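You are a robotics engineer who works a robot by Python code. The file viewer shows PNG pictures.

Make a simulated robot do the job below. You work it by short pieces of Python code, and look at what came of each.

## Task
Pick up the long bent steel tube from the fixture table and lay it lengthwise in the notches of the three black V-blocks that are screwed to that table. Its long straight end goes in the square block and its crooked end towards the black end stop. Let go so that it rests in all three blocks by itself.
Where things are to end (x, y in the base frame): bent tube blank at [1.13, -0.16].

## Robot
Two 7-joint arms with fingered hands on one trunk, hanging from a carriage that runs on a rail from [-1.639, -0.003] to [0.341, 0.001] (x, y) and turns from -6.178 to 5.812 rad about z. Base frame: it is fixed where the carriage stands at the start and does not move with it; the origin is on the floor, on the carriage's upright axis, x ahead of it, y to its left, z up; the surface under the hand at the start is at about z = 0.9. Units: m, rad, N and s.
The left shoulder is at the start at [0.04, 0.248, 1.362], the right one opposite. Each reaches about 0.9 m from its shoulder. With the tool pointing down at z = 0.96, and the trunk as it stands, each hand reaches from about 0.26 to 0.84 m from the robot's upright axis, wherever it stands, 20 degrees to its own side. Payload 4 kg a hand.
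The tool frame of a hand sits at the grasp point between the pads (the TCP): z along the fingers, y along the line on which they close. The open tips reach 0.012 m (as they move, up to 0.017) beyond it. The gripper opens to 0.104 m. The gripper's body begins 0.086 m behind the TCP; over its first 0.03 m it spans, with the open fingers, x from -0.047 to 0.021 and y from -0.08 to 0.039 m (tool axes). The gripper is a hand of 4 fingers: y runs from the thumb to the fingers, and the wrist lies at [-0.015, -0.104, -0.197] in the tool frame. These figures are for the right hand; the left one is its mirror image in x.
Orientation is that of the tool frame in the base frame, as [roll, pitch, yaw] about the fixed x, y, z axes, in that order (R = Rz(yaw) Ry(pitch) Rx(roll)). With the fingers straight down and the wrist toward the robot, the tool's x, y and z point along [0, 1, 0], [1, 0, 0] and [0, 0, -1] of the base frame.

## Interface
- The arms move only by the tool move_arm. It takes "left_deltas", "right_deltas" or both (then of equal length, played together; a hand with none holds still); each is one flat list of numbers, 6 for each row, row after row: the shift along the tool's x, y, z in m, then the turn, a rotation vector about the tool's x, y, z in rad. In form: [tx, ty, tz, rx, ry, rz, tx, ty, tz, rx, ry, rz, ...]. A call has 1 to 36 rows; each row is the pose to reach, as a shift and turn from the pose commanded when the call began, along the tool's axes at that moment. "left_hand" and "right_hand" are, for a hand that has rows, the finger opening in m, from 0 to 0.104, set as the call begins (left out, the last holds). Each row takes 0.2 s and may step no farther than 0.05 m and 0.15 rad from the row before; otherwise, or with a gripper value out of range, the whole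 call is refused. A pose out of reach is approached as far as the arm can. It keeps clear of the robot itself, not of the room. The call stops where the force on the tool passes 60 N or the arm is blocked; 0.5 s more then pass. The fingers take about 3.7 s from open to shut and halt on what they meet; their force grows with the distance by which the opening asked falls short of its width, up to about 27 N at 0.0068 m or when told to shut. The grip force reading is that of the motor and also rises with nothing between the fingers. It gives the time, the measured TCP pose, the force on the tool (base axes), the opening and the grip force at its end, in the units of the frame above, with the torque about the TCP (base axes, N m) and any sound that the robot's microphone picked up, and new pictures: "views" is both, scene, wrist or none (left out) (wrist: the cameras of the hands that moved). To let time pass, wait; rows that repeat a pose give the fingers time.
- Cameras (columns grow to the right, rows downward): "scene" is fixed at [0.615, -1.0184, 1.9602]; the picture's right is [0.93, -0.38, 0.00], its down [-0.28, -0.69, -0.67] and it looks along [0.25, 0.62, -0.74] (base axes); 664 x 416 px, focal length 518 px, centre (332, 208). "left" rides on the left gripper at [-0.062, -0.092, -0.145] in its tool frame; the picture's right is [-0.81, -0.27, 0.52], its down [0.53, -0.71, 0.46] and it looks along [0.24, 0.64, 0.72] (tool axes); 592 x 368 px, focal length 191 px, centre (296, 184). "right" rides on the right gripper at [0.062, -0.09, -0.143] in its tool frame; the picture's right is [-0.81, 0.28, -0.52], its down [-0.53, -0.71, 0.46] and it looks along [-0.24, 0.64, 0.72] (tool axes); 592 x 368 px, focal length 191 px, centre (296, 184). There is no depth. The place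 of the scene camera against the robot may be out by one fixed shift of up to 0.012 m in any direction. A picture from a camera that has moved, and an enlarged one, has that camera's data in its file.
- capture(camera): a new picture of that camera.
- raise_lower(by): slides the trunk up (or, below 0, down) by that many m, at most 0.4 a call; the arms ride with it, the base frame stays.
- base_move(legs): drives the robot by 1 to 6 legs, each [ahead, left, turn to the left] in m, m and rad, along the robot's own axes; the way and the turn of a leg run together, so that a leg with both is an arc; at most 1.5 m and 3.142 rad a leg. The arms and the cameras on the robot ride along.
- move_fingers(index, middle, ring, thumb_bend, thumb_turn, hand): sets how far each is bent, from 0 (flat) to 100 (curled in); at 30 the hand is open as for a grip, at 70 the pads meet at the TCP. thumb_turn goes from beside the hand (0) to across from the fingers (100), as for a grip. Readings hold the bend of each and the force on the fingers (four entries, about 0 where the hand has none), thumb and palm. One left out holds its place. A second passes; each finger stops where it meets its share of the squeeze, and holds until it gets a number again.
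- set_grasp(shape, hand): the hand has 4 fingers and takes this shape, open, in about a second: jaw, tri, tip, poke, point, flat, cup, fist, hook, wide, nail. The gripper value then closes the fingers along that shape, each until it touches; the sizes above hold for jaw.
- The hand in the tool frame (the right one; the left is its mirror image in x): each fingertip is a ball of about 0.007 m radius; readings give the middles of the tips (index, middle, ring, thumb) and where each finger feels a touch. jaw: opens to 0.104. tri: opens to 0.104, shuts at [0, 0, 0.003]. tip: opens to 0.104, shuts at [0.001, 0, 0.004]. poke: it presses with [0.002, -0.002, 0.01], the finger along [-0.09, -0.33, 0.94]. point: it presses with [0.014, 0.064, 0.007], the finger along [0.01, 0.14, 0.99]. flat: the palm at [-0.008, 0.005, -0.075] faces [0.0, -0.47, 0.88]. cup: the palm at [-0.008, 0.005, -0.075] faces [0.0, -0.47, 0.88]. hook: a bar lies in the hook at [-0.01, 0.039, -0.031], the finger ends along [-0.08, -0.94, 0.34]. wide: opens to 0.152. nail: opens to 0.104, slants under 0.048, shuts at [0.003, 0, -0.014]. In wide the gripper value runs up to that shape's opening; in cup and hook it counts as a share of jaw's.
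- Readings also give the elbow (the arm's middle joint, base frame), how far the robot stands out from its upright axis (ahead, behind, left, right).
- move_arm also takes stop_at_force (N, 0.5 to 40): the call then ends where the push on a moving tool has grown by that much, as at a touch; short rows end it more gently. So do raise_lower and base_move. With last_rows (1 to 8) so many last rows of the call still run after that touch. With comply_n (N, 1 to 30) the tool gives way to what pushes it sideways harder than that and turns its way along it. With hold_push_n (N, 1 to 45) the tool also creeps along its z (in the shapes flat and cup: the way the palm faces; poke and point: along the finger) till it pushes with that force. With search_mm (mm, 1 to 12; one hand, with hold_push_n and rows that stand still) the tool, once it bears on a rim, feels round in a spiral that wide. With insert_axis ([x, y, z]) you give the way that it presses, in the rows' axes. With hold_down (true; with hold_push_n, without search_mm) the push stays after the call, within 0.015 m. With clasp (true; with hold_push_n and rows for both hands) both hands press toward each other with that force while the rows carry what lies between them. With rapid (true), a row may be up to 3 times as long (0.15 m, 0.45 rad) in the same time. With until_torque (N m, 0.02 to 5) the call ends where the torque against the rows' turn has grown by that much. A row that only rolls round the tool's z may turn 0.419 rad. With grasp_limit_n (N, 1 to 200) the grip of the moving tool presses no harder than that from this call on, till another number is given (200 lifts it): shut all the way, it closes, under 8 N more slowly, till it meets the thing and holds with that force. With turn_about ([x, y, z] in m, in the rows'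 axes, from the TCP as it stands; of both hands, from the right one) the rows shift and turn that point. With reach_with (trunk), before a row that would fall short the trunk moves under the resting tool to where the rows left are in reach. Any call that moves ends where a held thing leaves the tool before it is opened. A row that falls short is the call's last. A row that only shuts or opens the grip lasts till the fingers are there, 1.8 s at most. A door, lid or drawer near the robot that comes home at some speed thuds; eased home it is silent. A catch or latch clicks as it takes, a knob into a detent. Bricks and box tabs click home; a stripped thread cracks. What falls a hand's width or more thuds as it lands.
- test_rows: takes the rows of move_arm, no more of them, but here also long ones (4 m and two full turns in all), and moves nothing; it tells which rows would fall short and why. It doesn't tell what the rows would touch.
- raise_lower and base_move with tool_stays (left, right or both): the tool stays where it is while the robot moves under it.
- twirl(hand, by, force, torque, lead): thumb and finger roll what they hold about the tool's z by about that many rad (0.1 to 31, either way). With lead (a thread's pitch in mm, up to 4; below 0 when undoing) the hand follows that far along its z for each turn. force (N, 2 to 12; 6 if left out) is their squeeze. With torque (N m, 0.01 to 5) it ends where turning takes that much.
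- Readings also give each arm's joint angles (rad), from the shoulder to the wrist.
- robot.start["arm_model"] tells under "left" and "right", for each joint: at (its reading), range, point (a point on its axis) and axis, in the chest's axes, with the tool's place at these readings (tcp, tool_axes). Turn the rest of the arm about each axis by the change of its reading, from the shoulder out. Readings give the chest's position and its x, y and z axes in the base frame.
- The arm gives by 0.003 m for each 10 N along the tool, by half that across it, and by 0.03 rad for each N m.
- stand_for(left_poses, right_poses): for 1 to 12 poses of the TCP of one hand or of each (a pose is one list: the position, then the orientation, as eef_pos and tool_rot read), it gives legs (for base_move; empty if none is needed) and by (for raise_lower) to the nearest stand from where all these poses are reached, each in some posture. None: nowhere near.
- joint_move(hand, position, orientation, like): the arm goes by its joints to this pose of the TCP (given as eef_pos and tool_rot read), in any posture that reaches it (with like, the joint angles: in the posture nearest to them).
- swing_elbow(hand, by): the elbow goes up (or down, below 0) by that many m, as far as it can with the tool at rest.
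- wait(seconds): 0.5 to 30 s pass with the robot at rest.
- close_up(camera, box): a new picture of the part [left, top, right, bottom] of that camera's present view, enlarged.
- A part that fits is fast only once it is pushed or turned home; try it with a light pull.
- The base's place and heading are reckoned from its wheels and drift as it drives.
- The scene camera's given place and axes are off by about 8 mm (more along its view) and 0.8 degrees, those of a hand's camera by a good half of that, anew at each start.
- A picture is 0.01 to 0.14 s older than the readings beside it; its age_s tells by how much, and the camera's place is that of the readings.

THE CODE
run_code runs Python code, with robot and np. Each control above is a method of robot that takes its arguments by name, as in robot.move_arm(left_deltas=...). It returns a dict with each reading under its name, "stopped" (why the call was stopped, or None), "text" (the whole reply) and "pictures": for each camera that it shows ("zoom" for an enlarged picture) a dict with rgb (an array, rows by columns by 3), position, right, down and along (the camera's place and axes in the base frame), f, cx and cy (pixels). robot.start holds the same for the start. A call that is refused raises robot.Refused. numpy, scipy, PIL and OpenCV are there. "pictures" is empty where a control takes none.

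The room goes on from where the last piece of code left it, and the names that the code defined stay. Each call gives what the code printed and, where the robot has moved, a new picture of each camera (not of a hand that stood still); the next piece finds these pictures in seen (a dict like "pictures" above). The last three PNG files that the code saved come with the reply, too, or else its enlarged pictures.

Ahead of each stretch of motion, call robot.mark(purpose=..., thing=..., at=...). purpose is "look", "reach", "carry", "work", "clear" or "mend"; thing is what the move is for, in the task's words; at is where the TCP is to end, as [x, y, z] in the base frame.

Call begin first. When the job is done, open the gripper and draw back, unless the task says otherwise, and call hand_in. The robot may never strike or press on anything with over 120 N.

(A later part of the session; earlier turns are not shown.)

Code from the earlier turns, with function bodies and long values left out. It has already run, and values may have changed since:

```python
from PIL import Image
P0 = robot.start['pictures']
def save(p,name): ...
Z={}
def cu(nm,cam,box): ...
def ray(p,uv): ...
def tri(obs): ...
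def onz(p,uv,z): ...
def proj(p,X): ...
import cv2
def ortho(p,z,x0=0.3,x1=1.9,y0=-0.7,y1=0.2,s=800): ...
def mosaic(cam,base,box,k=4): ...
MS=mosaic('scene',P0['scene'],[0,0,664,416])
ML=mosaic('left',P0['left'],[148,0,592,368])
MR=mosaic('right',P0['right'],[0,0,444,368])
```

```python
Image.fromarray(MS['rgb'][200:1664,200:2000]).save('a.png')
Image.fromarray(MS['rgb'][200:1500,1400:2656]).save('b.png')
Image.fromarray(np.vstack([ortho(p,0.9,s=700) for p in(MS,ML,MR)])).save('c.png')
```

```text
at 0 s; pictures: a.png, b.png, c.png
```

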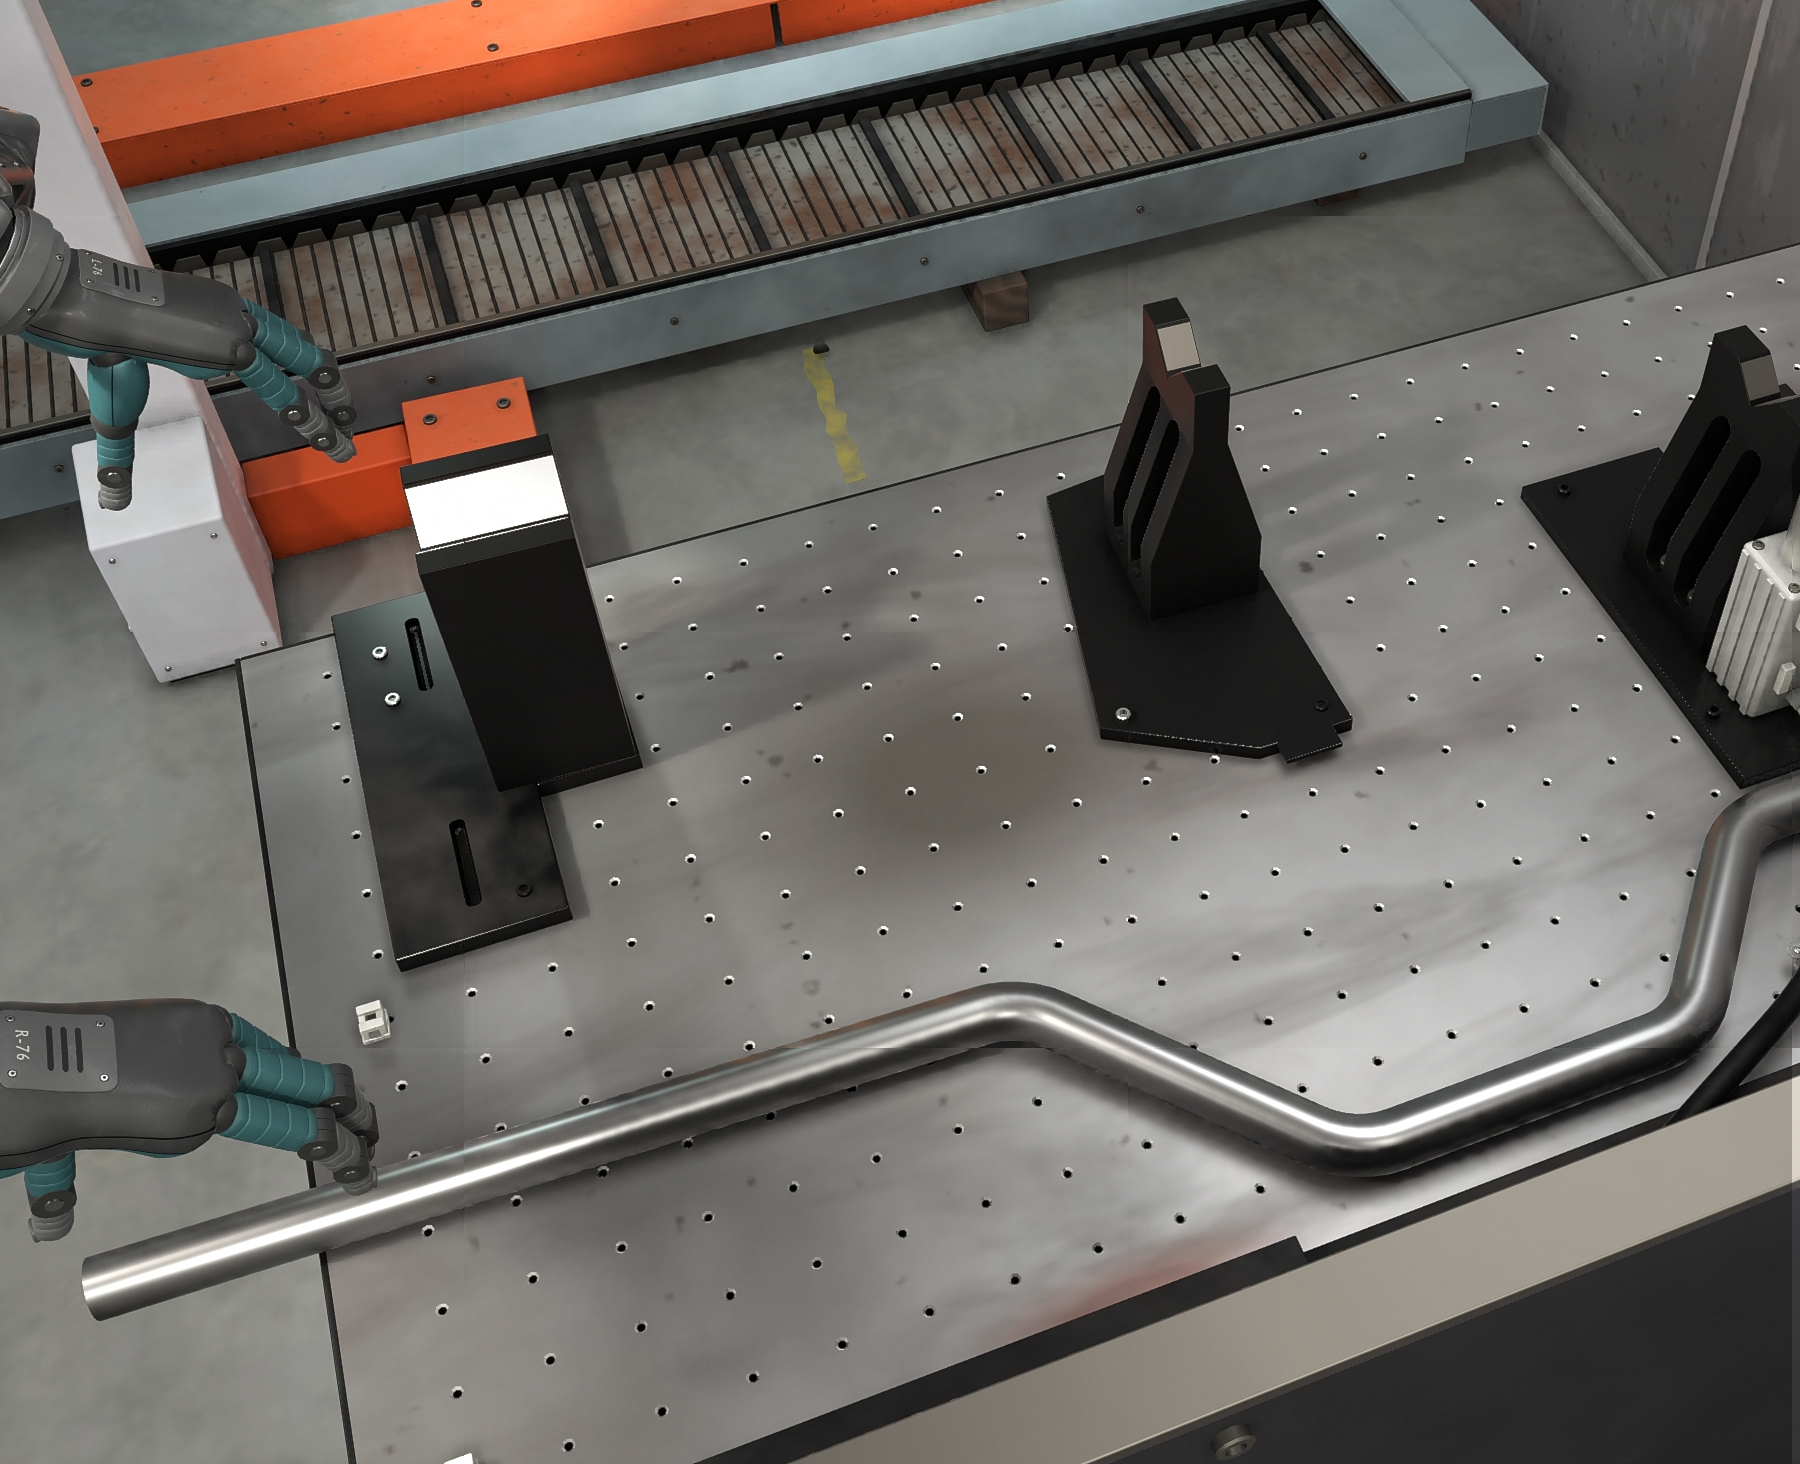

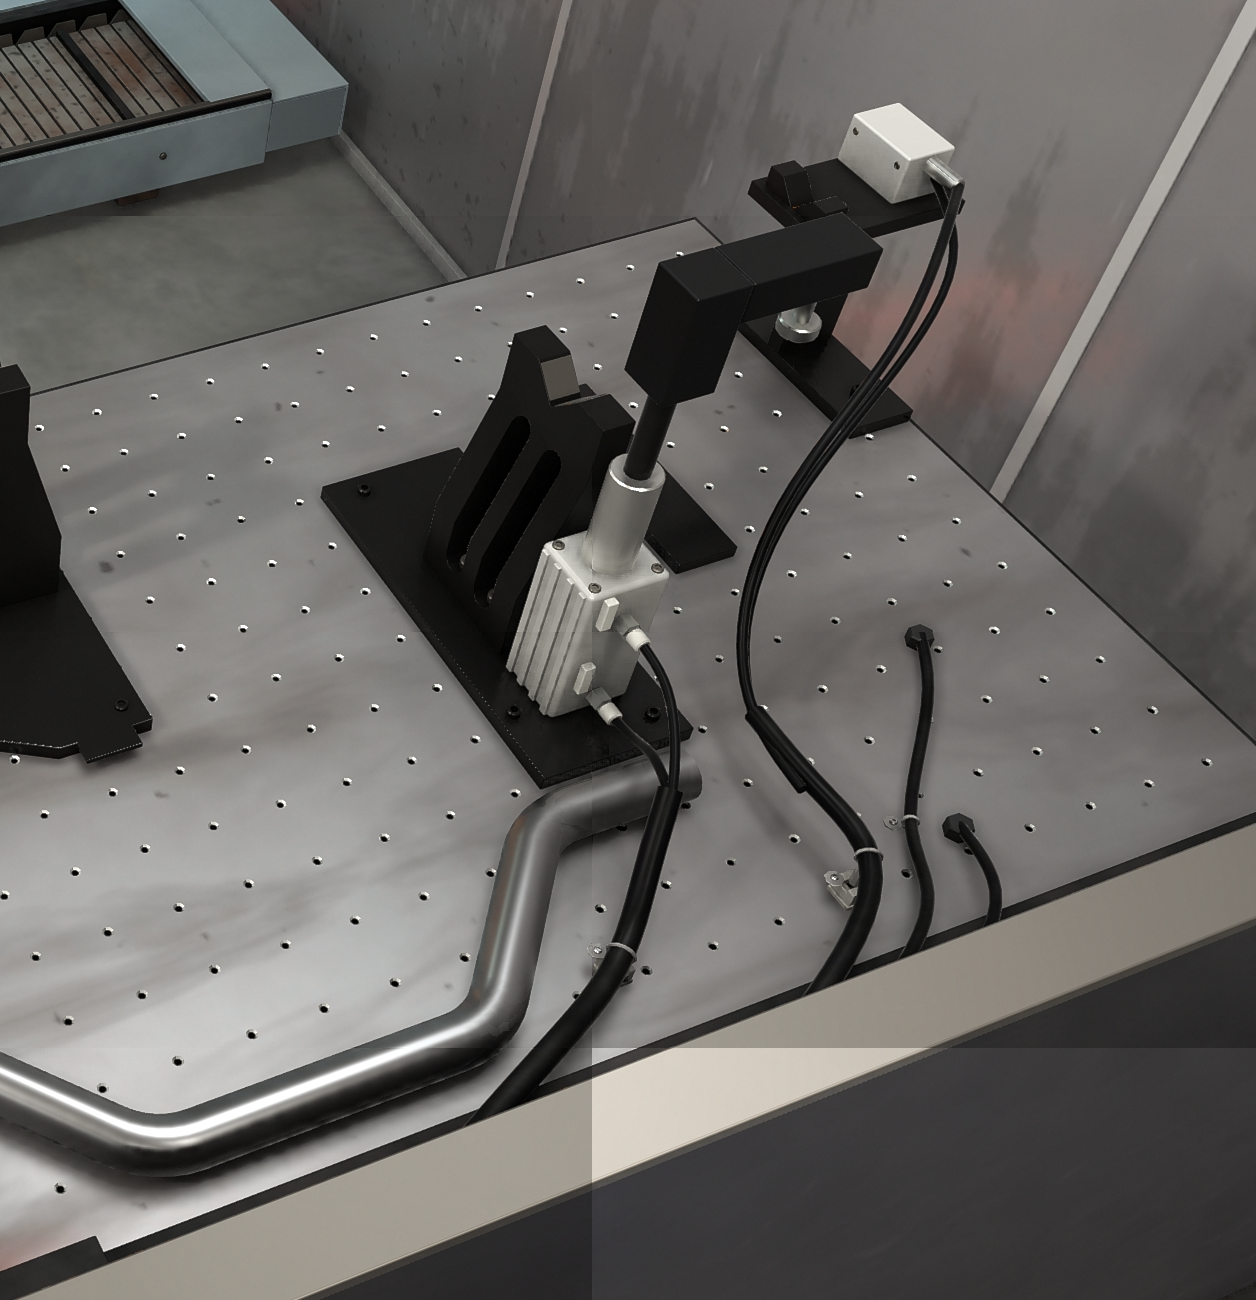

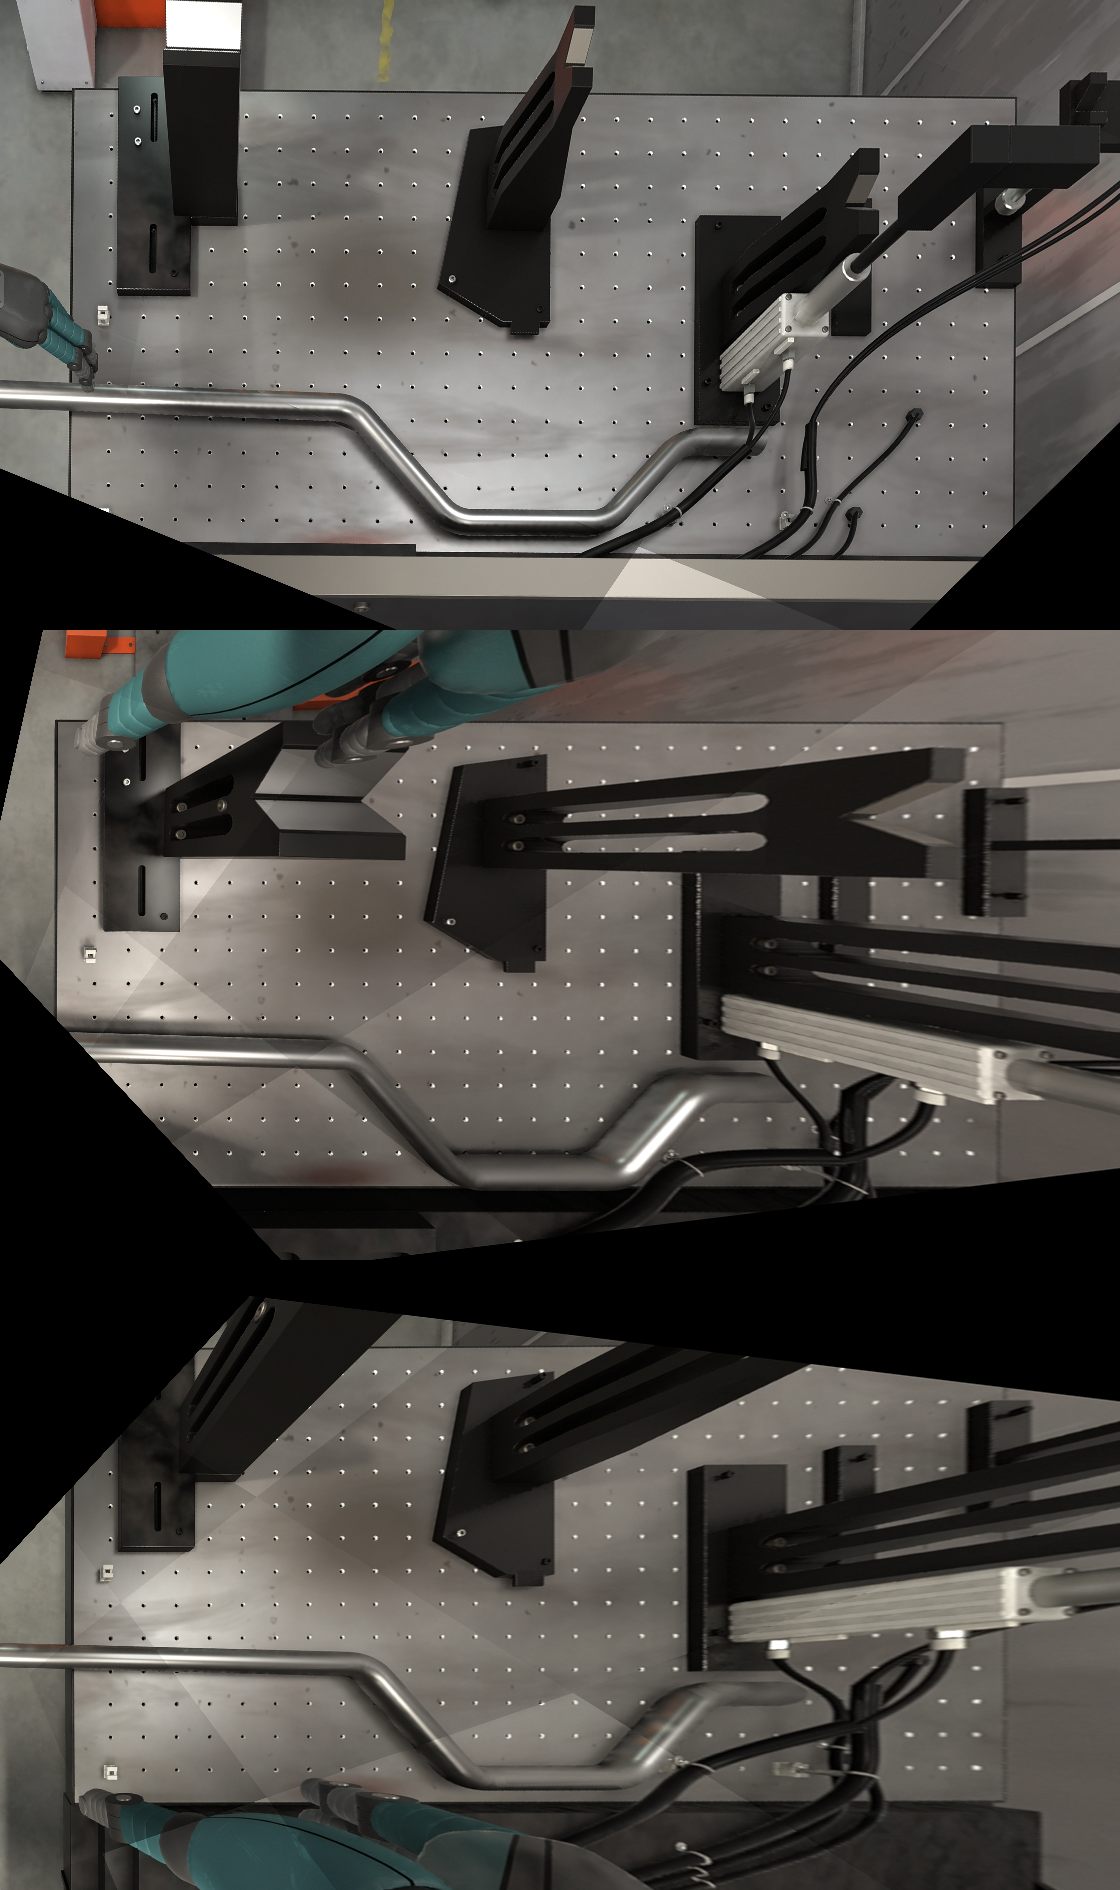

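```python
from scipy.optimize import least_squares
from scipy.spatial.transform import Rotation as Rot
from scipy import ndimage as ndi
def holes(p,z=0.9,s=2000,x0=0.38,x1=1.75,y0=-0.6,y1=0.08):
    o=ortho(p,z,x0,x1,y0,y1,s);g=cv2.cvtColor(o,cv2.COLOR_RGB2GRAY)
    bg=cv2.medianBlur(g,51).astype(float)
    d=(np.abs(g-bg)>0.22*bg+4)&(bg>55)
    d=ndi.binary_fill_holes(ndi.binary_closing(d,iterations=3))
    L,n=ndi.label(d);out=[]
    for i,sl in enumerate(ndi.find_objects(L)):
        h=sl[0].stop-sl[0].start;w=sl[1].stop-sl[1].start
        if 10<=h<=20 and 10<=w<=22 and (L[sl]==i+1).mean()>0.6:
            cx=(sl[1].start+sl[1].stop-1)/2;cy=(sl[0].start+sl[0].stop-1)/2
            out.append([x0+cx/s,y1-cy/s,z])
    return np.array(out)
HS={k:holes(p) for k,p in(('s',MS),('l',ML),('r',MR))}
# reference hole (i=1,j=0): next to the white clip
ref={'s':onz(MS,(672,1193),.9),'l':onz(ML,(1231,816),.9),'r':onz(MR,(556,641),.9)}
print(ref)
def index(H,r,i0=(1,0)):
    A=np.array([[0.048,0],[0,0.048],[r[0]-.048*i0[0],r[1]-.048*i0[1]]])
    for rad in(0.12,0.2,0.3,0.5,0.8,1.5):
        ij=np.round((H[:,:2]-A[2])@np.linalg.inv(A[:2]))
        e=np.linalg.norm(np.c_[ij,np.ones(len(ij))]@A-H[:,:2],axis=1)
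        m=(np.linalg.norm(H[:,:2]-r[:2],axis=1)<rad)&(e<0.006)
        A=np.linalg.lstsq(np.c_[ij,np.ones(len(ij))][m],H[m,:2],rcond=None)[0]
    return ij[m],H[m],A,e[m]
OB={}
M={'s':MS,'l':ML,'r':MR}
for k in HS:
    ij,H,A,e=index(HS[k],ref[k]);print(k,len(HS[k]),len(ij),A,e.mean())
    OB[k]=(ij,proj(M[k],H))
def adj(p,d):
    q=dict(p);R=Rot.from_rotvec(d[3:6]).as_matrix()
    B=np.array([p['right'],p['down'],p['along']]).T;u,_,vt=np.linalg.svd(B);B=R@u@vt
    q['position']=p['position']+d[:3];q['right'],q['down'],q['along']=B.T
    return q
def grid(g,ij):
    c,s=np.cos(g[3]),np.sin(g[3]);xy=ij*g[4]
    return np.c_[g[0]+c*xy[:,0]-s*xy[:,1],g[1]+s*xy[:,0]+c*xy[:,1],np.full(len(ij),g[2])]
def res(x):
    r=[]
    for n,k in enumerate('slr'):
        d=x[5+6*n:11+6*n];ij,uv=OB[k]
        r.append((proj(adj(M[k],d),grid(x[:5],ij))-uv).ravel()/1.0)
        sp,sr=(0.009,0.010) if k=='s' else (0.004,0.006)
        r.append(d[:3]/sp);r.append(d[3:]/sr)
    return np.concatenate(r)
sol=least_squares(res,np.r_[0.45,-0.26,0.9,0,0.048,np.zeros(18)],loss='soft_l1',f_scale=2,x_scale=0.01)
print(sol.x[:5],sol.x[5:].reshape(3,6),np.std(res(sol.x)))
```

```text
{'s': array([ 0.5045, -0.2522,  0.9   ]), 'l': array([ 0.4829, -0.2567,  0.9   ]), 'r': array([ 0.5048, -0.245 ,  0.9   ])}
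s 230 229 [[ 0.0481 -0.0004]
 [ 0.0004  0.0481]
 [ 0.4565 -0.2515]] 0.00039507477310206867
l 163 161 [[ 0.0483 -0.0001]
 [ 0.0003  0.0483]
 [ 0.4354 -0.2566]] 0.0005139561901826158
r 165 162 [[ 0.0476  0.0002]
 [-0.0001  0.0473]
 [ 0.4558 -0.2454]] 0.0007254924471890152
[ 0.4479 -0.251   0.9013  0.0012  0.0478] [[-0.0029  0.0061 -0.0091  0.0022 -0.0008  0.0099]
 [ 0.0134  0.0049 -0.0046 -0.0028 -0.001   0.0031]
 [-0.0102 -0.0072  0.0078 -0.001   0.0034 -0.0021]] 0.4227658340290709
at 0 s; pictures: none, as the robot has not moved
```

```python
from PIL import ImageDraw
C={k:adj(M[k],sol.x[5+6*n:11+6*n]) for n,k in enumerate('slr')}
G=sol.x[:5].copy()
S=robot.start
def Rof(r,h): return Rot.from_euler('xyz',r[h+'_tool_rot']).as_matrix()
def tips(r,h): return np.array(r[h+'_eef_pos'])+np.array(r[h+'_fingertips'])@Rof(r,h).T
def crop(p,X,rad=0.007,pad=80,k=2,extra=None):
    uv=proj(p,X);a=np.floor(uv.min(0)-pad).astype(int);b=np.ceil(uv.max(0)+pad).astype(int)
    im=Image.fromarray(np.asarray(p['rgb']).astype(np.uint8)).crop((*a,*b));im=im.resize((im.width*k,im.height*k),Image.BICUBIC)
    d=ImageDraw.Draw(im)
    for pp,col in([(p,'red')]+([(extra,'yellow')] if extra else [])):
        for x,u in zip(X,proj(pp,X)):
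            rr=rad*pp['f']/((x-pp['position'])@pp['along'])*k;c=(u-a)*k
            d.ellipse([c[0]-rr,c[1]-rr,c[0]+rr,c[1]+rr],outline=col)
    return im
def hcat(ims):
    o=Image.new('RGB',(sum(i.width for i in ims),max(i.height for i in ims)));x=0
    for i in ims:o.paste(i,(x,0));x+=i.width
    return o
hcat([crop(C['s'],tips(S,h),extra=MS) for h in('left','right')]).save('a.png')
hcat([crop(C['l'],tips(S,'left'),k=1,extra=ML),crop(C['r'],tips(S,'right'),k=1,extra=MR)]).save('b.png')
```

```text
at 0 s; pictures: a.png, b.png
```

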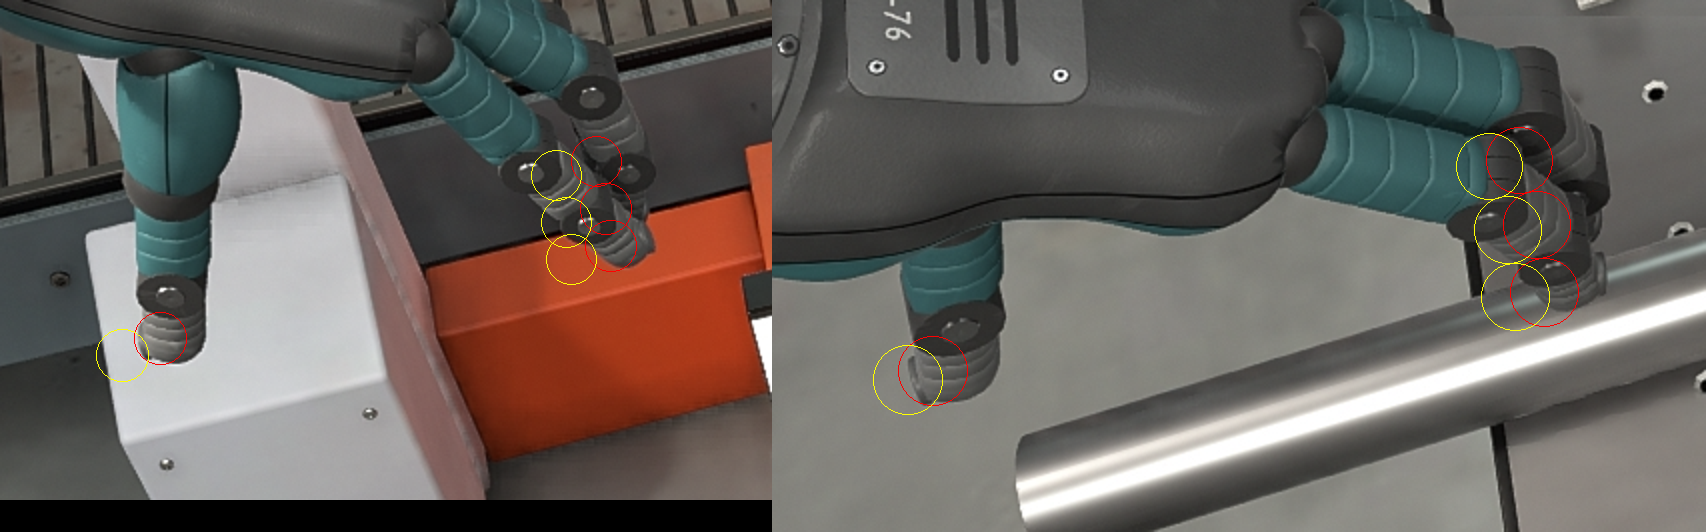

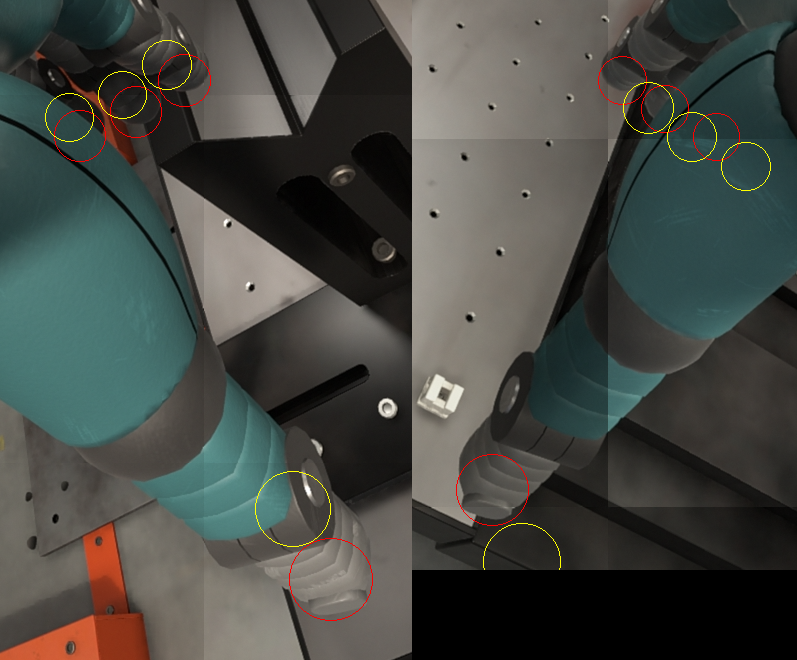

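```python
DC={k:sol.x[5+6*n:11+6*n].copy() for n,k in enumerate('slr')}
def zc(nm): return adj(Z[nm],DC['s' if nm[0] in 'st' else nm[0]])
s,l,r_=C['s'],C['l'],C['r']
print('B1')
for a,b in[((621,775),(771,670)),((775,738),(687,524)),((600,667),(549,803)),((616,754),(726,697)),((769,717),(652,548)),((605,687),(585,781))]:
    print(tri([(s,a),(l,b)]))
print('B2')
for a,b in[((277,67),(421,318)),((295,98),(441,303)),((315,173),(488,308)),((336,168),(497,256)),((354,201),(520,238))]:
    print(tri([(zc('s6'),a),(l,b)]))
print('B3')
for a,b in[((146,108),(503,94)),((182,149),(526,76)),((200,217),(555,81)),((243,213),(561,40)),((277,254),(582,19))]:
    print(tri([(zc('s5'),a),(l,b)]))
cu('l4','left',[232,0,330,61]);cu('l5','left',[232,40,330,101]);cu('l6','left',[310,0,408,61])
```

```text
B1
(array([ 0.5391, -0.1182,  1.1127]), [0.0002, 0.0002])
(array([ 0.6251, -0.1212,  1.1129]), [0.0, 0.0])
(array([ 0.5409, -0.028 ,  1.115 ]), [0.0006, 0.0006])
(array([ 0.539 , -0.1012,  1.1134]), [0.0002, 0.0002])
(array([ 0.6251, -0.1043,  1.1137]), [0.0004, 0.0004])
(array([ 0.5413, -0.0437,  1.1134]), [0.0, 0.0])
B2
(array([ 1.0058, -0.0418,  1.1092]), [0.0, 0.0])
(array([ 1.0065, -0.0606,  1.1071]), [0.0007, 0.0007])
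(array([ 1.0058, -0.0858,  1.0841]), [0.0004, 0.0004])
(array([ 1.0039, -0.1124,  1.1083]), [0.0007, 0.0007])
(array([ 1.0035, -0.1329,  1.1072]), [0.0005, 0.0005])
B3
(array([ 1.3334, -0.1983,  1.1058]), [0.0011, 0.0011])
(array([ 1.3345, -0.2252,  1.1036]), [0.0014, 0.0014])
(array([ 1.3342, -0.2471,  1.084 ]), [0.0011, 0.0011])
(array([ 1.335 , -0.2694,  1.1049]), [0.0007, 0.0007])
(array([ 1.3342, -0.2952,  1.1053]), [0.0001, 0.0001])
l4 {'f': 1154.1, 'cx': 386.5, 'cy': 1110.0} (368, 592, 3)
l5 {'f': 1154.1, 'cx': 386.5, 'cy': 868.7} (368, 592, 3)
l6 {'f': 1154.1, 'cx': -84.1, 'cy': 1110.0} (368, 592, 3)
at 0 s; pictures: l4.png, l5.png, l6.png
```

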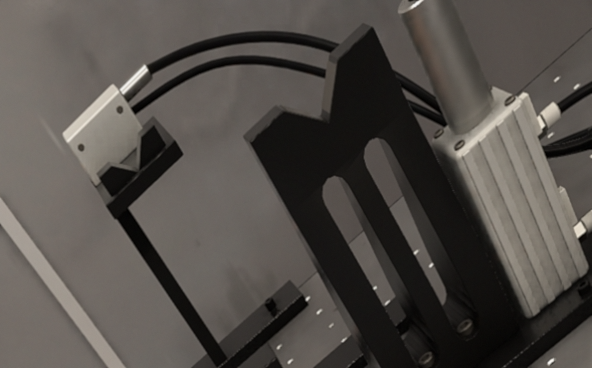

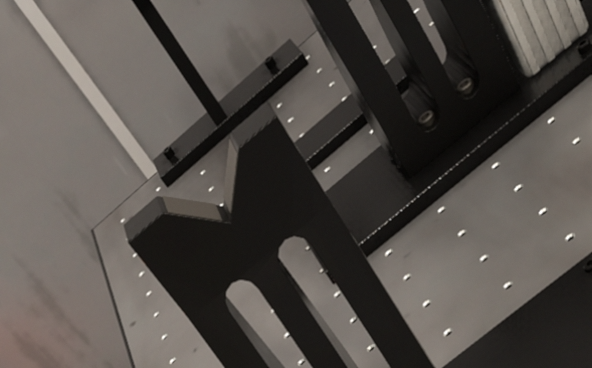

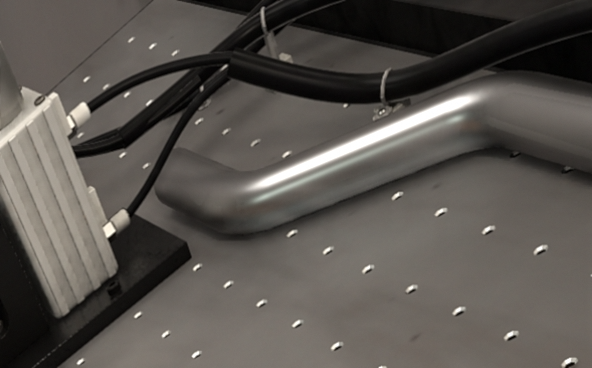

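```python
cu('r4','right',[265,45,363,106]);cu('r5','right',[255,0,353,61]);cu('s7','scene',[460,205,570,274])
```

```text
r4 {'f': 1154.1, 'cx': 187.4, 'cy': 838.6} (368, 592, 3)
r5 {'f': 1154.1, 'cx': 247.7, 'cy': 1110.0} (368, 592, 3)
s7 {'f': 3122.6, 'cx': -771.3, 'cy': 18.1} (416, 664, 3)
at 0 s; pictures: r4.png, r5.png, s7.png
```

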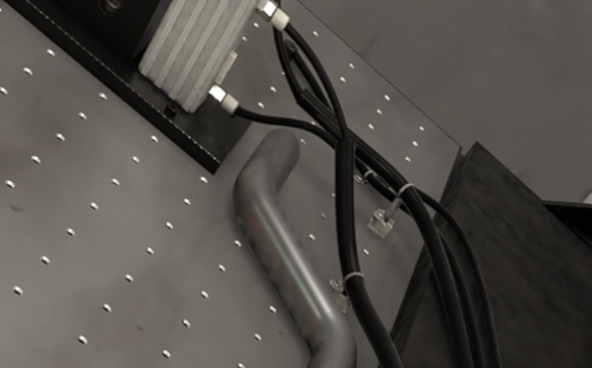

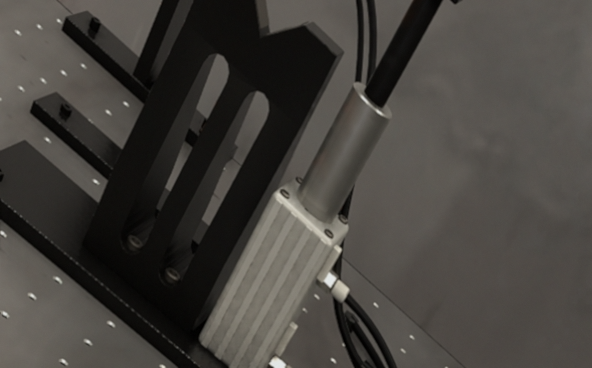

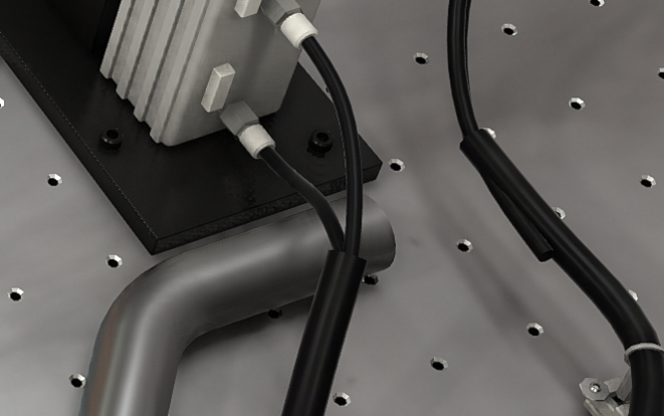

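```python
print('hose join',tri([(zc('s7'),(346,255)),(zc('l6'),(232,65)),(zc('r4'),(345,141))]))
print('low fitting',tri([(zc('s7'),(266,151)),(zc('l6'),(128,215)),(zc('r4'),(237,109))]))
print('up fitting',tri([(zc('s7'),(307,40)),(zc('l6'),(88,108)),(zc('r4'),(287,26))]))
print('tie',tri([(zc('t3'),(408,256)),(zc('l6'),(386,85)),(zc('r4'),(353,281))]))
print('sensor holes',tri([(zc('s4'),(369,74)),(zc('l4'),(81,147))]),tri([(zc('s4'),(412,110)),(zc('l4'),(120,110))]))
print('stop plate',tri([(zc('s4'),(257,139)),(zc('l4'),(116,219))]))
print('stop prong',tri([(zc('s4'),(281,110)),(zc('l4'),(98,173))]),tri([(zc('s4'),(294,122)),(zc('l4'),(110,165))]),tri([(zc('s4'),(301,154)),(zc('l4'),(139,173))]))
print('cyl top',tri([(zc('s5'),(327,314)),(zc('r5'),(373,101))]))
print('rod top',tri([(zc('s5'),(365,200)),(zc('r5'),(430,-8))]))
def path(V,rb=0.05,ds=0.004):
    V=np.asarray(V,float);pts=[];cur=V[0]
    for i in range(1,len(V)):
        if i<len(V)-1:
            a=V[i]-V[i-1];a/=np.linalg.norm(a);b=V[i+1]-V[i];b/=np.linalg.norm(b)
            th=np.arccos(a@b);t=rb*np.tan(th/2);e=V[i]-a*t
        else:e=V[i]
        pts+=list(np.linspace(cur,e,60))
        if i<len(V)-1:
            n=b-a*(a@b);n/=np.linalg.norm(n)
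            for u in np.linspace(0,th,14)[1:-1]:pts.append(e+rb*np.sin(u)*a+rb*(1-np.cos(u))*n)
            cur=V[i]+b*t
    return np.array(pts)
zt=G[2]+0.0175
V0=np.array([onz(s,uv,zt) for uv in[(293,1489),(1220,1202),(1560,1357),(1893,1222),(1938,1022),(2092,975)]])
print(V0)
edges={'s':[(290,1457),(300,1520),(520,1386),(530,1451),(900,1267),(900,1332),(1180,1187),(1180,1246),(1220,1182),(1220,1241),(1400,1252),(1350,1294),(1500,1298),(1560,1314),(1560,1377),(1700,1267),(1750,1313),(1850,1206),(1880,1150),(1935,1150),(1895,1080),(1955,1075),(1990,984),(1990,1040)],
'l':[(1776,690),(1776,838),(1184,360),(1184,443),(1055,330),(1120,320),(1100,205),(1160,190),(1181,115),(1080,63),(1080,120),(900,82),(900,122)],
'r':[(364,1187),(466,1225),(607,920),(686,957),(850,656),(900,690),(1000,497),(1060,467),(1150,481),(1150,522),(1250,460),(1280,462)]}
def segd(P,q):
    a=P[:-1];d=P[1:]-a;t=np.clip(((q-a)*d).sum(1)/np.maximum((d*d).sum(1),1e-12),0,1);dd=np.linalg.norm(a+d*t[:,None]-q,axis=1);return dd.min()
def raydist(P,p,uv):
    o,d=ray(p,uv);Q=P-o;Q=Q-np.outer(Q@d,d);return segd(Q,np.zeros(3))
def rt(x):
    V=x[:18].reshape(6,3);P=path(V,x[19]);r=[]
    for k in edges:
        for uv in edges[k]:r.append(raydist(P,C[k],uv)-x[18])
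    return np.r_[r,0.02*(V-V0).ravel(),0.01*(x[19]-0.05)]
st=least_squares(rt,np.r_[V0.ravel(),0.0175,0.05],loss='soft_l1',f_scale=0.001)
V=st.x[:18].reshape(6,3);rad=st.x[18];rb=st.x[19];print(V,rad,rb,np.abs(st.fun).max())
PT=path(V,rb);w=np.linalg.norm(np.diff(PT,axis=0),axis=1);com=((PT[1:]+PT[:-1])/2*w[:,None]).sum(0)/w.sum();print('len',w.sum(),'com',com)
def overlay(p,P,name=None,box=None,k=1):
    im=Image.fromarray(np.asarray(p['rgb']).astype(np.uint8));im=im.resize((int(im.width*k),int(im.height*k)),Image.BICUBIC);d=ImageDraw.Draw(im)
    T=np.gradient(P,axis=0);n=np.cross(T,P-p['position']);n/=np.linalg.norm(n,axis=1)[:,None]
    m=(P-p['position'])@p['along']>0.03
    for sg in(1,-1):d.line([tuple(u*k) for u in proj(p,(P+sg*rad*n)[m])],fill='red')
    if box:im=im.crop(box)
    if name: im.save(name)
    return im
overlay(s,PT,'a.png',(200,850,2200,1600));overlay(l,PT,'b.png',(700,0,1776,900));overlay(r_,PT,'c.png',(300,200,1400,1300))
```

```text
hose join (array([ 1.3021, -0.467 ,  0.9742]), [0.0003, 0.0017, 0.0018])
low fitting (array([ 1.3352, -0.3829,  0.9288]), [0.0005, 0.0008, 0.0003])
up fitting (array([ 1.3346, -0.3828,  0.9994]), [0.0007, 0.0003, 0.0005])
tie (array([ 1.239 , -0.5306,  0.9252]), [0.0003, 0.0007, 0.0009])
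sensor holes (array([ 1.6701, -0.1024,  1.1122]), [0.0004, 0.0004]) (array([ 1.6707, -0.1459,  1.1115]), [0.0004, 0.0004])
stop plate (array([ 1.5993, -0.0944,  1.0726]), [0.0005, 0.0005])
stop prong (array([ 1.6013, -0.1035,  1.1026]), [0.0003, 0.0003]) (array([ 1.6039, -0.1151,  1.1002]), [0.0005, 0.0005]) (array([ 1.6041, -0.1305,  1.0836]), [0.0004, 0.0004])
cyl top (array([ 1.3356, -0.3302,  1.1011]), [0.0006, 0.0006])
rod top (array([ 1.3335, -0.3302,  1.1643]), [0.0011, 0.0011])
[[ 0.2829 -0.373   0.9188]
 [ 0.7919 -0.3867  0.9188]
 [ 0.9319 -0.548   0.9188]
 [ 1.1471 -0.5415  0.9188]
 [ 1.2502 -0.4281  0.9188]
 [ 1.3614 -0.4321  0.9188]]
[[ 0.2829 -0.3728  0.9184]
 [ 0.7925 -0.3873  0.9192]
 [ 0.9303 -0.5489  0.92  ]
 [ 1.1455 -0.5416  0.919 ]
 [ 1.248  -0.4308  0.9153]
 [ 1.3608 -0.4368  0.9235]] 0.01628569652427006 0.07106077873625055 0.0019172087950343718
len 1.1857219790335143 com [ 0.8371 -0.4432  0.919 ]
at 0 s; pictures: a.png, b.png, c.png
```

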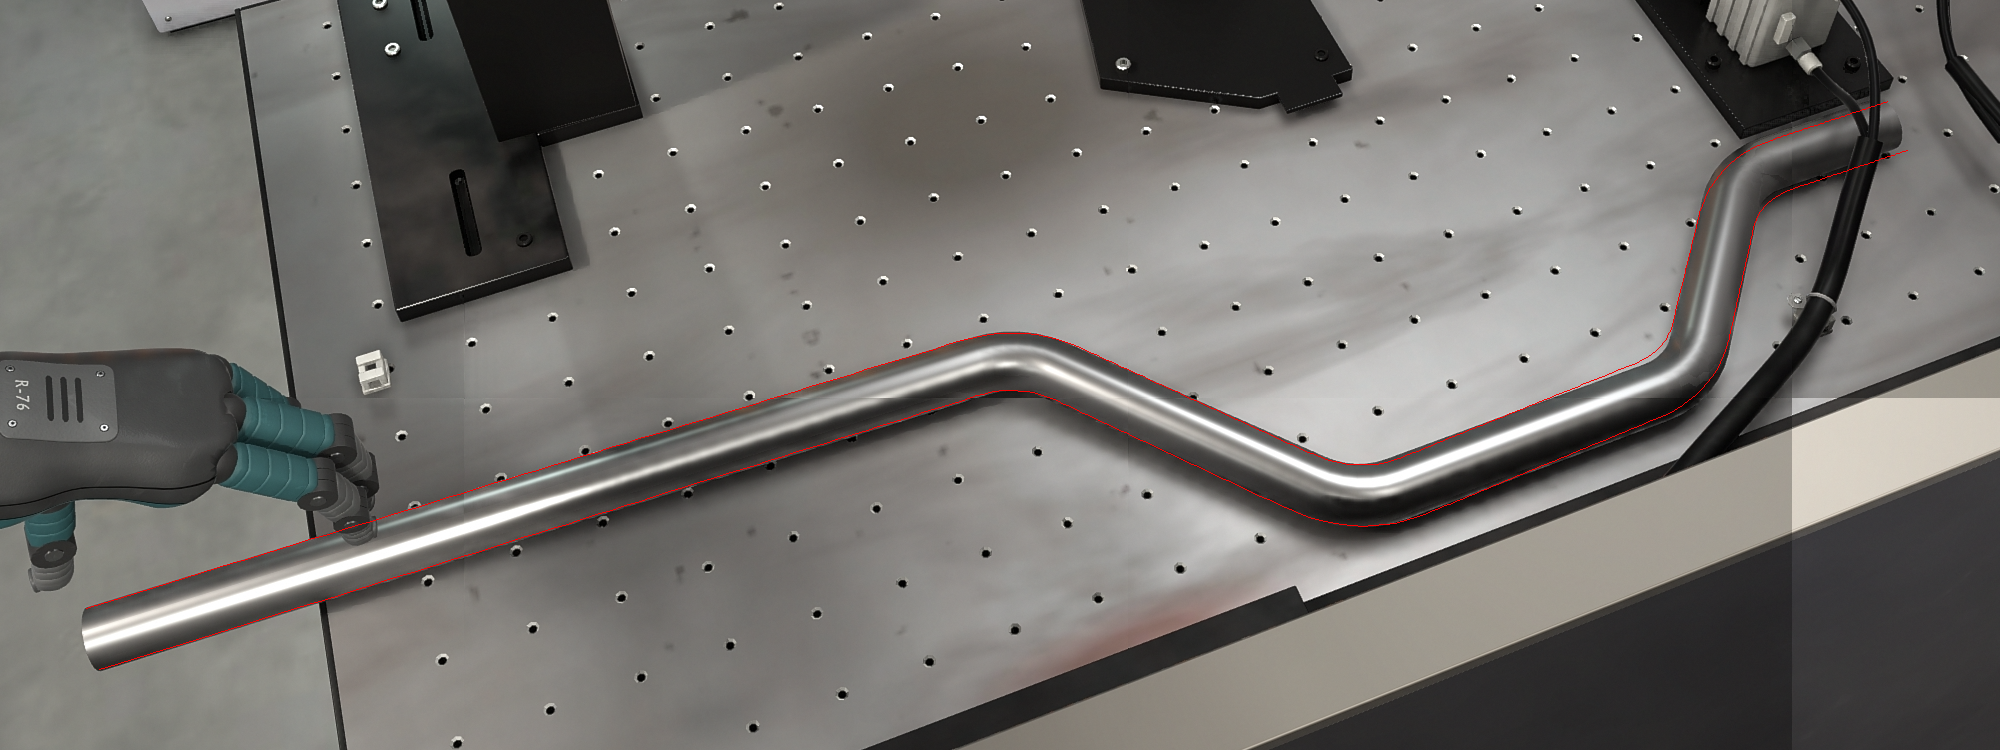

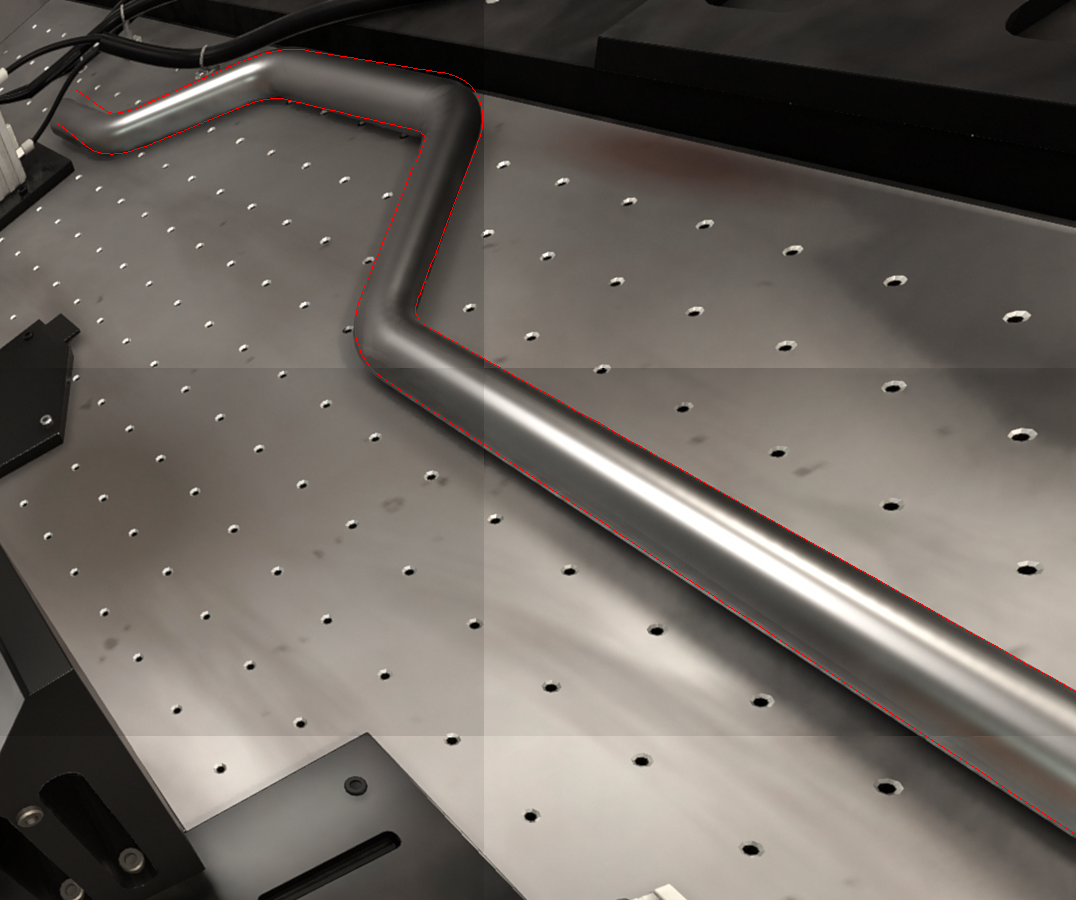

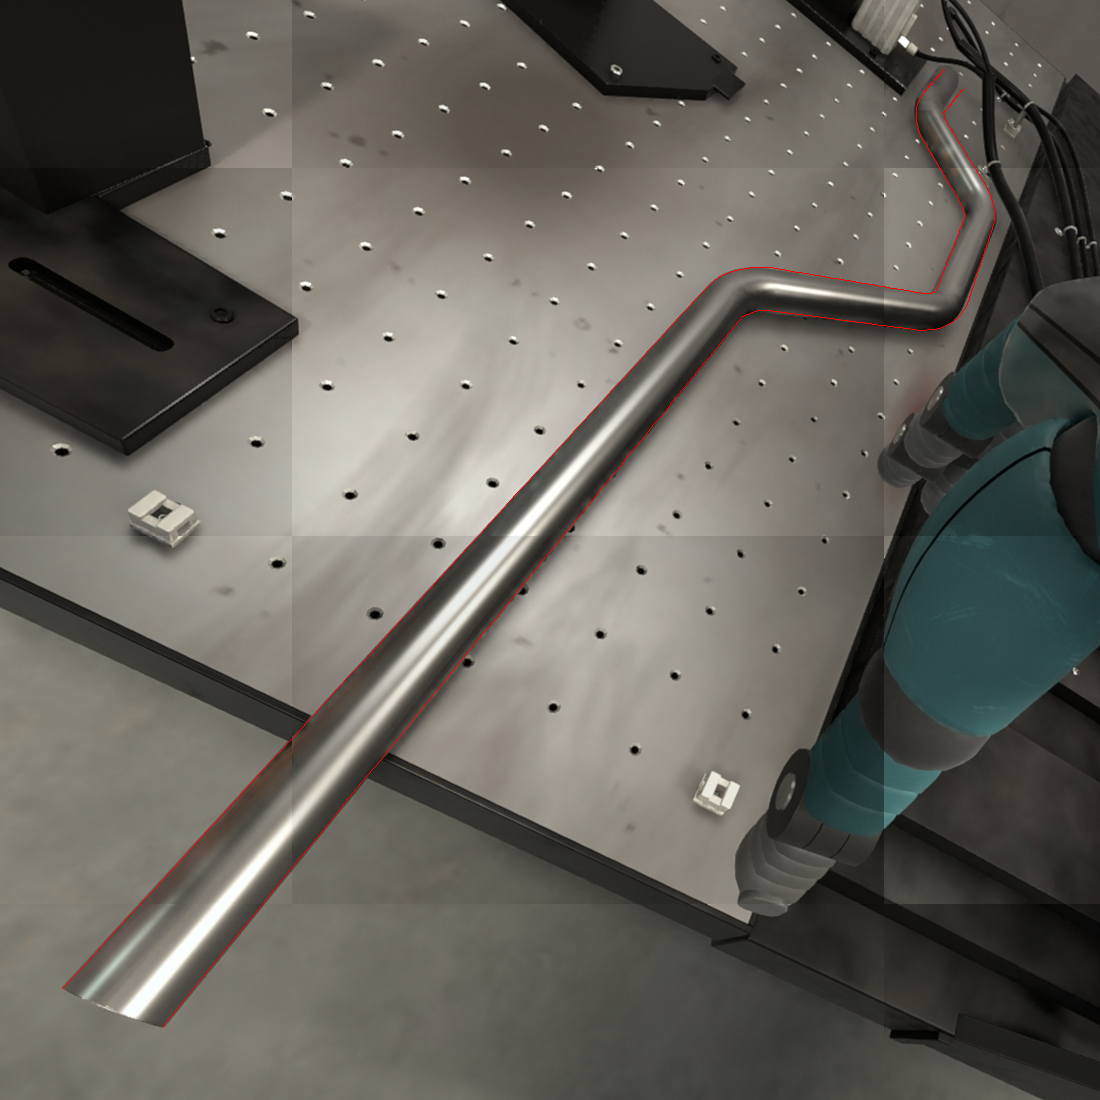

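```python
ed2=[(zc('s7'),(300,207)),(zc('s7'),(300,300)),(zc('s7'),(200,243)),(zc('s7'),(220,326)),(zc('s7'),(380,272)),(zc('s7'),(88,380)),(zc('s7'),(172,400)),(zc('l6'),(215,162)),(zc('l6'),(185,214)),(zc('r4'),(250,155)),(zc('r4'),(292,170))]
def rt2(x):
    V=np.c_[x[:12].reshape(6,2),np.full(6,x[12])];P=path(V,x[14]);r=[]
    for k in edges:
        for uv in edges[k]:r.append(raydist(P,C[k],uv)-x[13])
    for p,uv in ed2:r.append(raydist(P,p,uv)-x[13])
    return np.r_[r,0.05*(V-V0)[:,:2].ravel()]
st=least_squares(rt2,np.r_[V0[:,:2].ravel(),0.919,0.0165,0.06],loss='soft_l1',f_scale=0.0005)
V=np.c_[st.x[:12].reshape(6,2),np.full(6,st.x[12])];rad=st.x[13];rb=st.x[14];print(V,rad,rb,np.abs(st.fun).max())
PT=path(V,rb);w=np.linalg.norm(np.diff(PT,axis=0),axis=1);com=((PT[1:]+PT[:-1])/2*w[:,None]).sum(0)/w.sum();print('len',w.sum(),'com',com)
# side wall top edge: intersect two planes
def plane(p,a,b):
    o,d1=ray(p,a);_,d2=ray(p,b);n=np.cross(d1,d2);n/=np.linalg.norm(n);return n,n@o
n1,c1=plane(s,(1020,1663),(2656,1025));n2,c2=plane(r_,(1512,318),(1776,30))
for x in(0.5,1.0,1.5):
    print('wall edge',x,np.linalg.solve([n1[1:],n2[1:]],[c1-n1[0]*x,c2-n2[0]*x]))
print('post foot',onz(s,(362,882),0),onz(s,(480,845),0))
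# low hose: closest points between curves
hs=[(266,151),(290,174),(315,198),(332,222),(340,248)];hl=np.array([(128,215),(146,190),(165,150),(183,120),(205,88),(228,68)],float)
hl=np.concatenate([np.linspace(a,b,30) for a,b in zip(hl[:-1],hl[1:])])
for u in hs:
    print(min((tri([(zc('s7'),u),(zc('l6'),v)]) for v in hl),key=lambda t:t[1][0]))
def ony(p,uv,y):
    o,d=ray(p,uv);return o+d*(y-o[1])/d[1]
print('clamp top',ony(zc('s4'),(206,253),-0.352),ony(zc('s4'),(164,211),-0.308),ony(zc('s4'),(397,196),-0.352))
dd=V[2]-V[1];dd/=np.linalg.norm(dd)
xt=-dd;zt_=np.array([0,0,-1.]);yt=np.cross(zt_,xt);Rg=np.c_[xt,yt,zt_]
cg=V[1]+dd*((com-V[1])@dd);print('com on axis',cg,com-cg,(com-V[1])@dd)
eg=Rot.from_matrix(Rg).as_euler('xyz');print(eg)
SH=np.array([0.30,0.2985,0.19])
print(robot.stand_for(right_poses=[list(cg)+list(eg),list(cg+SH)+list(eg),list(cg+SH+[0,0,.06])+list(eg),list(cg+[-.09,0,.25])+list(eg)])['text'])
```

```text
[[ 0.2829 -0.3729  0.9187]
 [ 0.7932 -0.3871  0.9187]
 [ 0.9306 -0.5487  0.9187]
 [ 1.1462 -0.5417  0.9187]
 [ 1.2497 -0.429   0.9187]
 [ 1.3614 -0.4291  0.9187]] 0.016495383899066154 0.07480558031759882 0.003877876921361517
len 1.186923504206096 com [ 0.8377 -0.4426  0.9187]
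wall edge 0.5 [-0.5099  0.6925]
wall edge 1.0 [-0.6252  0.988 ]
wall edge 1.5 [-0.7405  1.2835]
post foot [ 0.1136  0.9992 -0.    ] [0.2571 1.009  0.    ]
(array([ 1.3353, -0.3828,  0.9285]), [0.0006, 0.0006])
(array([ 1.3348, -0.3993,  0.9331]), [0.0001, 0.0001])
(array([ 1.3206, -0.4277,  0.9561]), [0.0, 0.0])
(array([ 1.311 , -0.4478,  0.9682]), [0.0, 0.0])
(array([ 1.3035, -0.4623,  0.972 ]), [0.0, 0.0])
clamp top [ 1.3148 -0.352   1.2511] [ 1.322  -0.308   1.2442] [ 1.4335 -0.352   1.254 ]
com on axis [ 0.8392 -0.4413  0.9187] [-0.0016 -0.0013 -0.    ] 0.07112955962890187
[3.1416 0.     2.2754]
legs: [[0.3374, 0.0006, 0.0], [0.0, 0.0, 1.047]]
by: 0.0
at 0 s; pictures: scene
```

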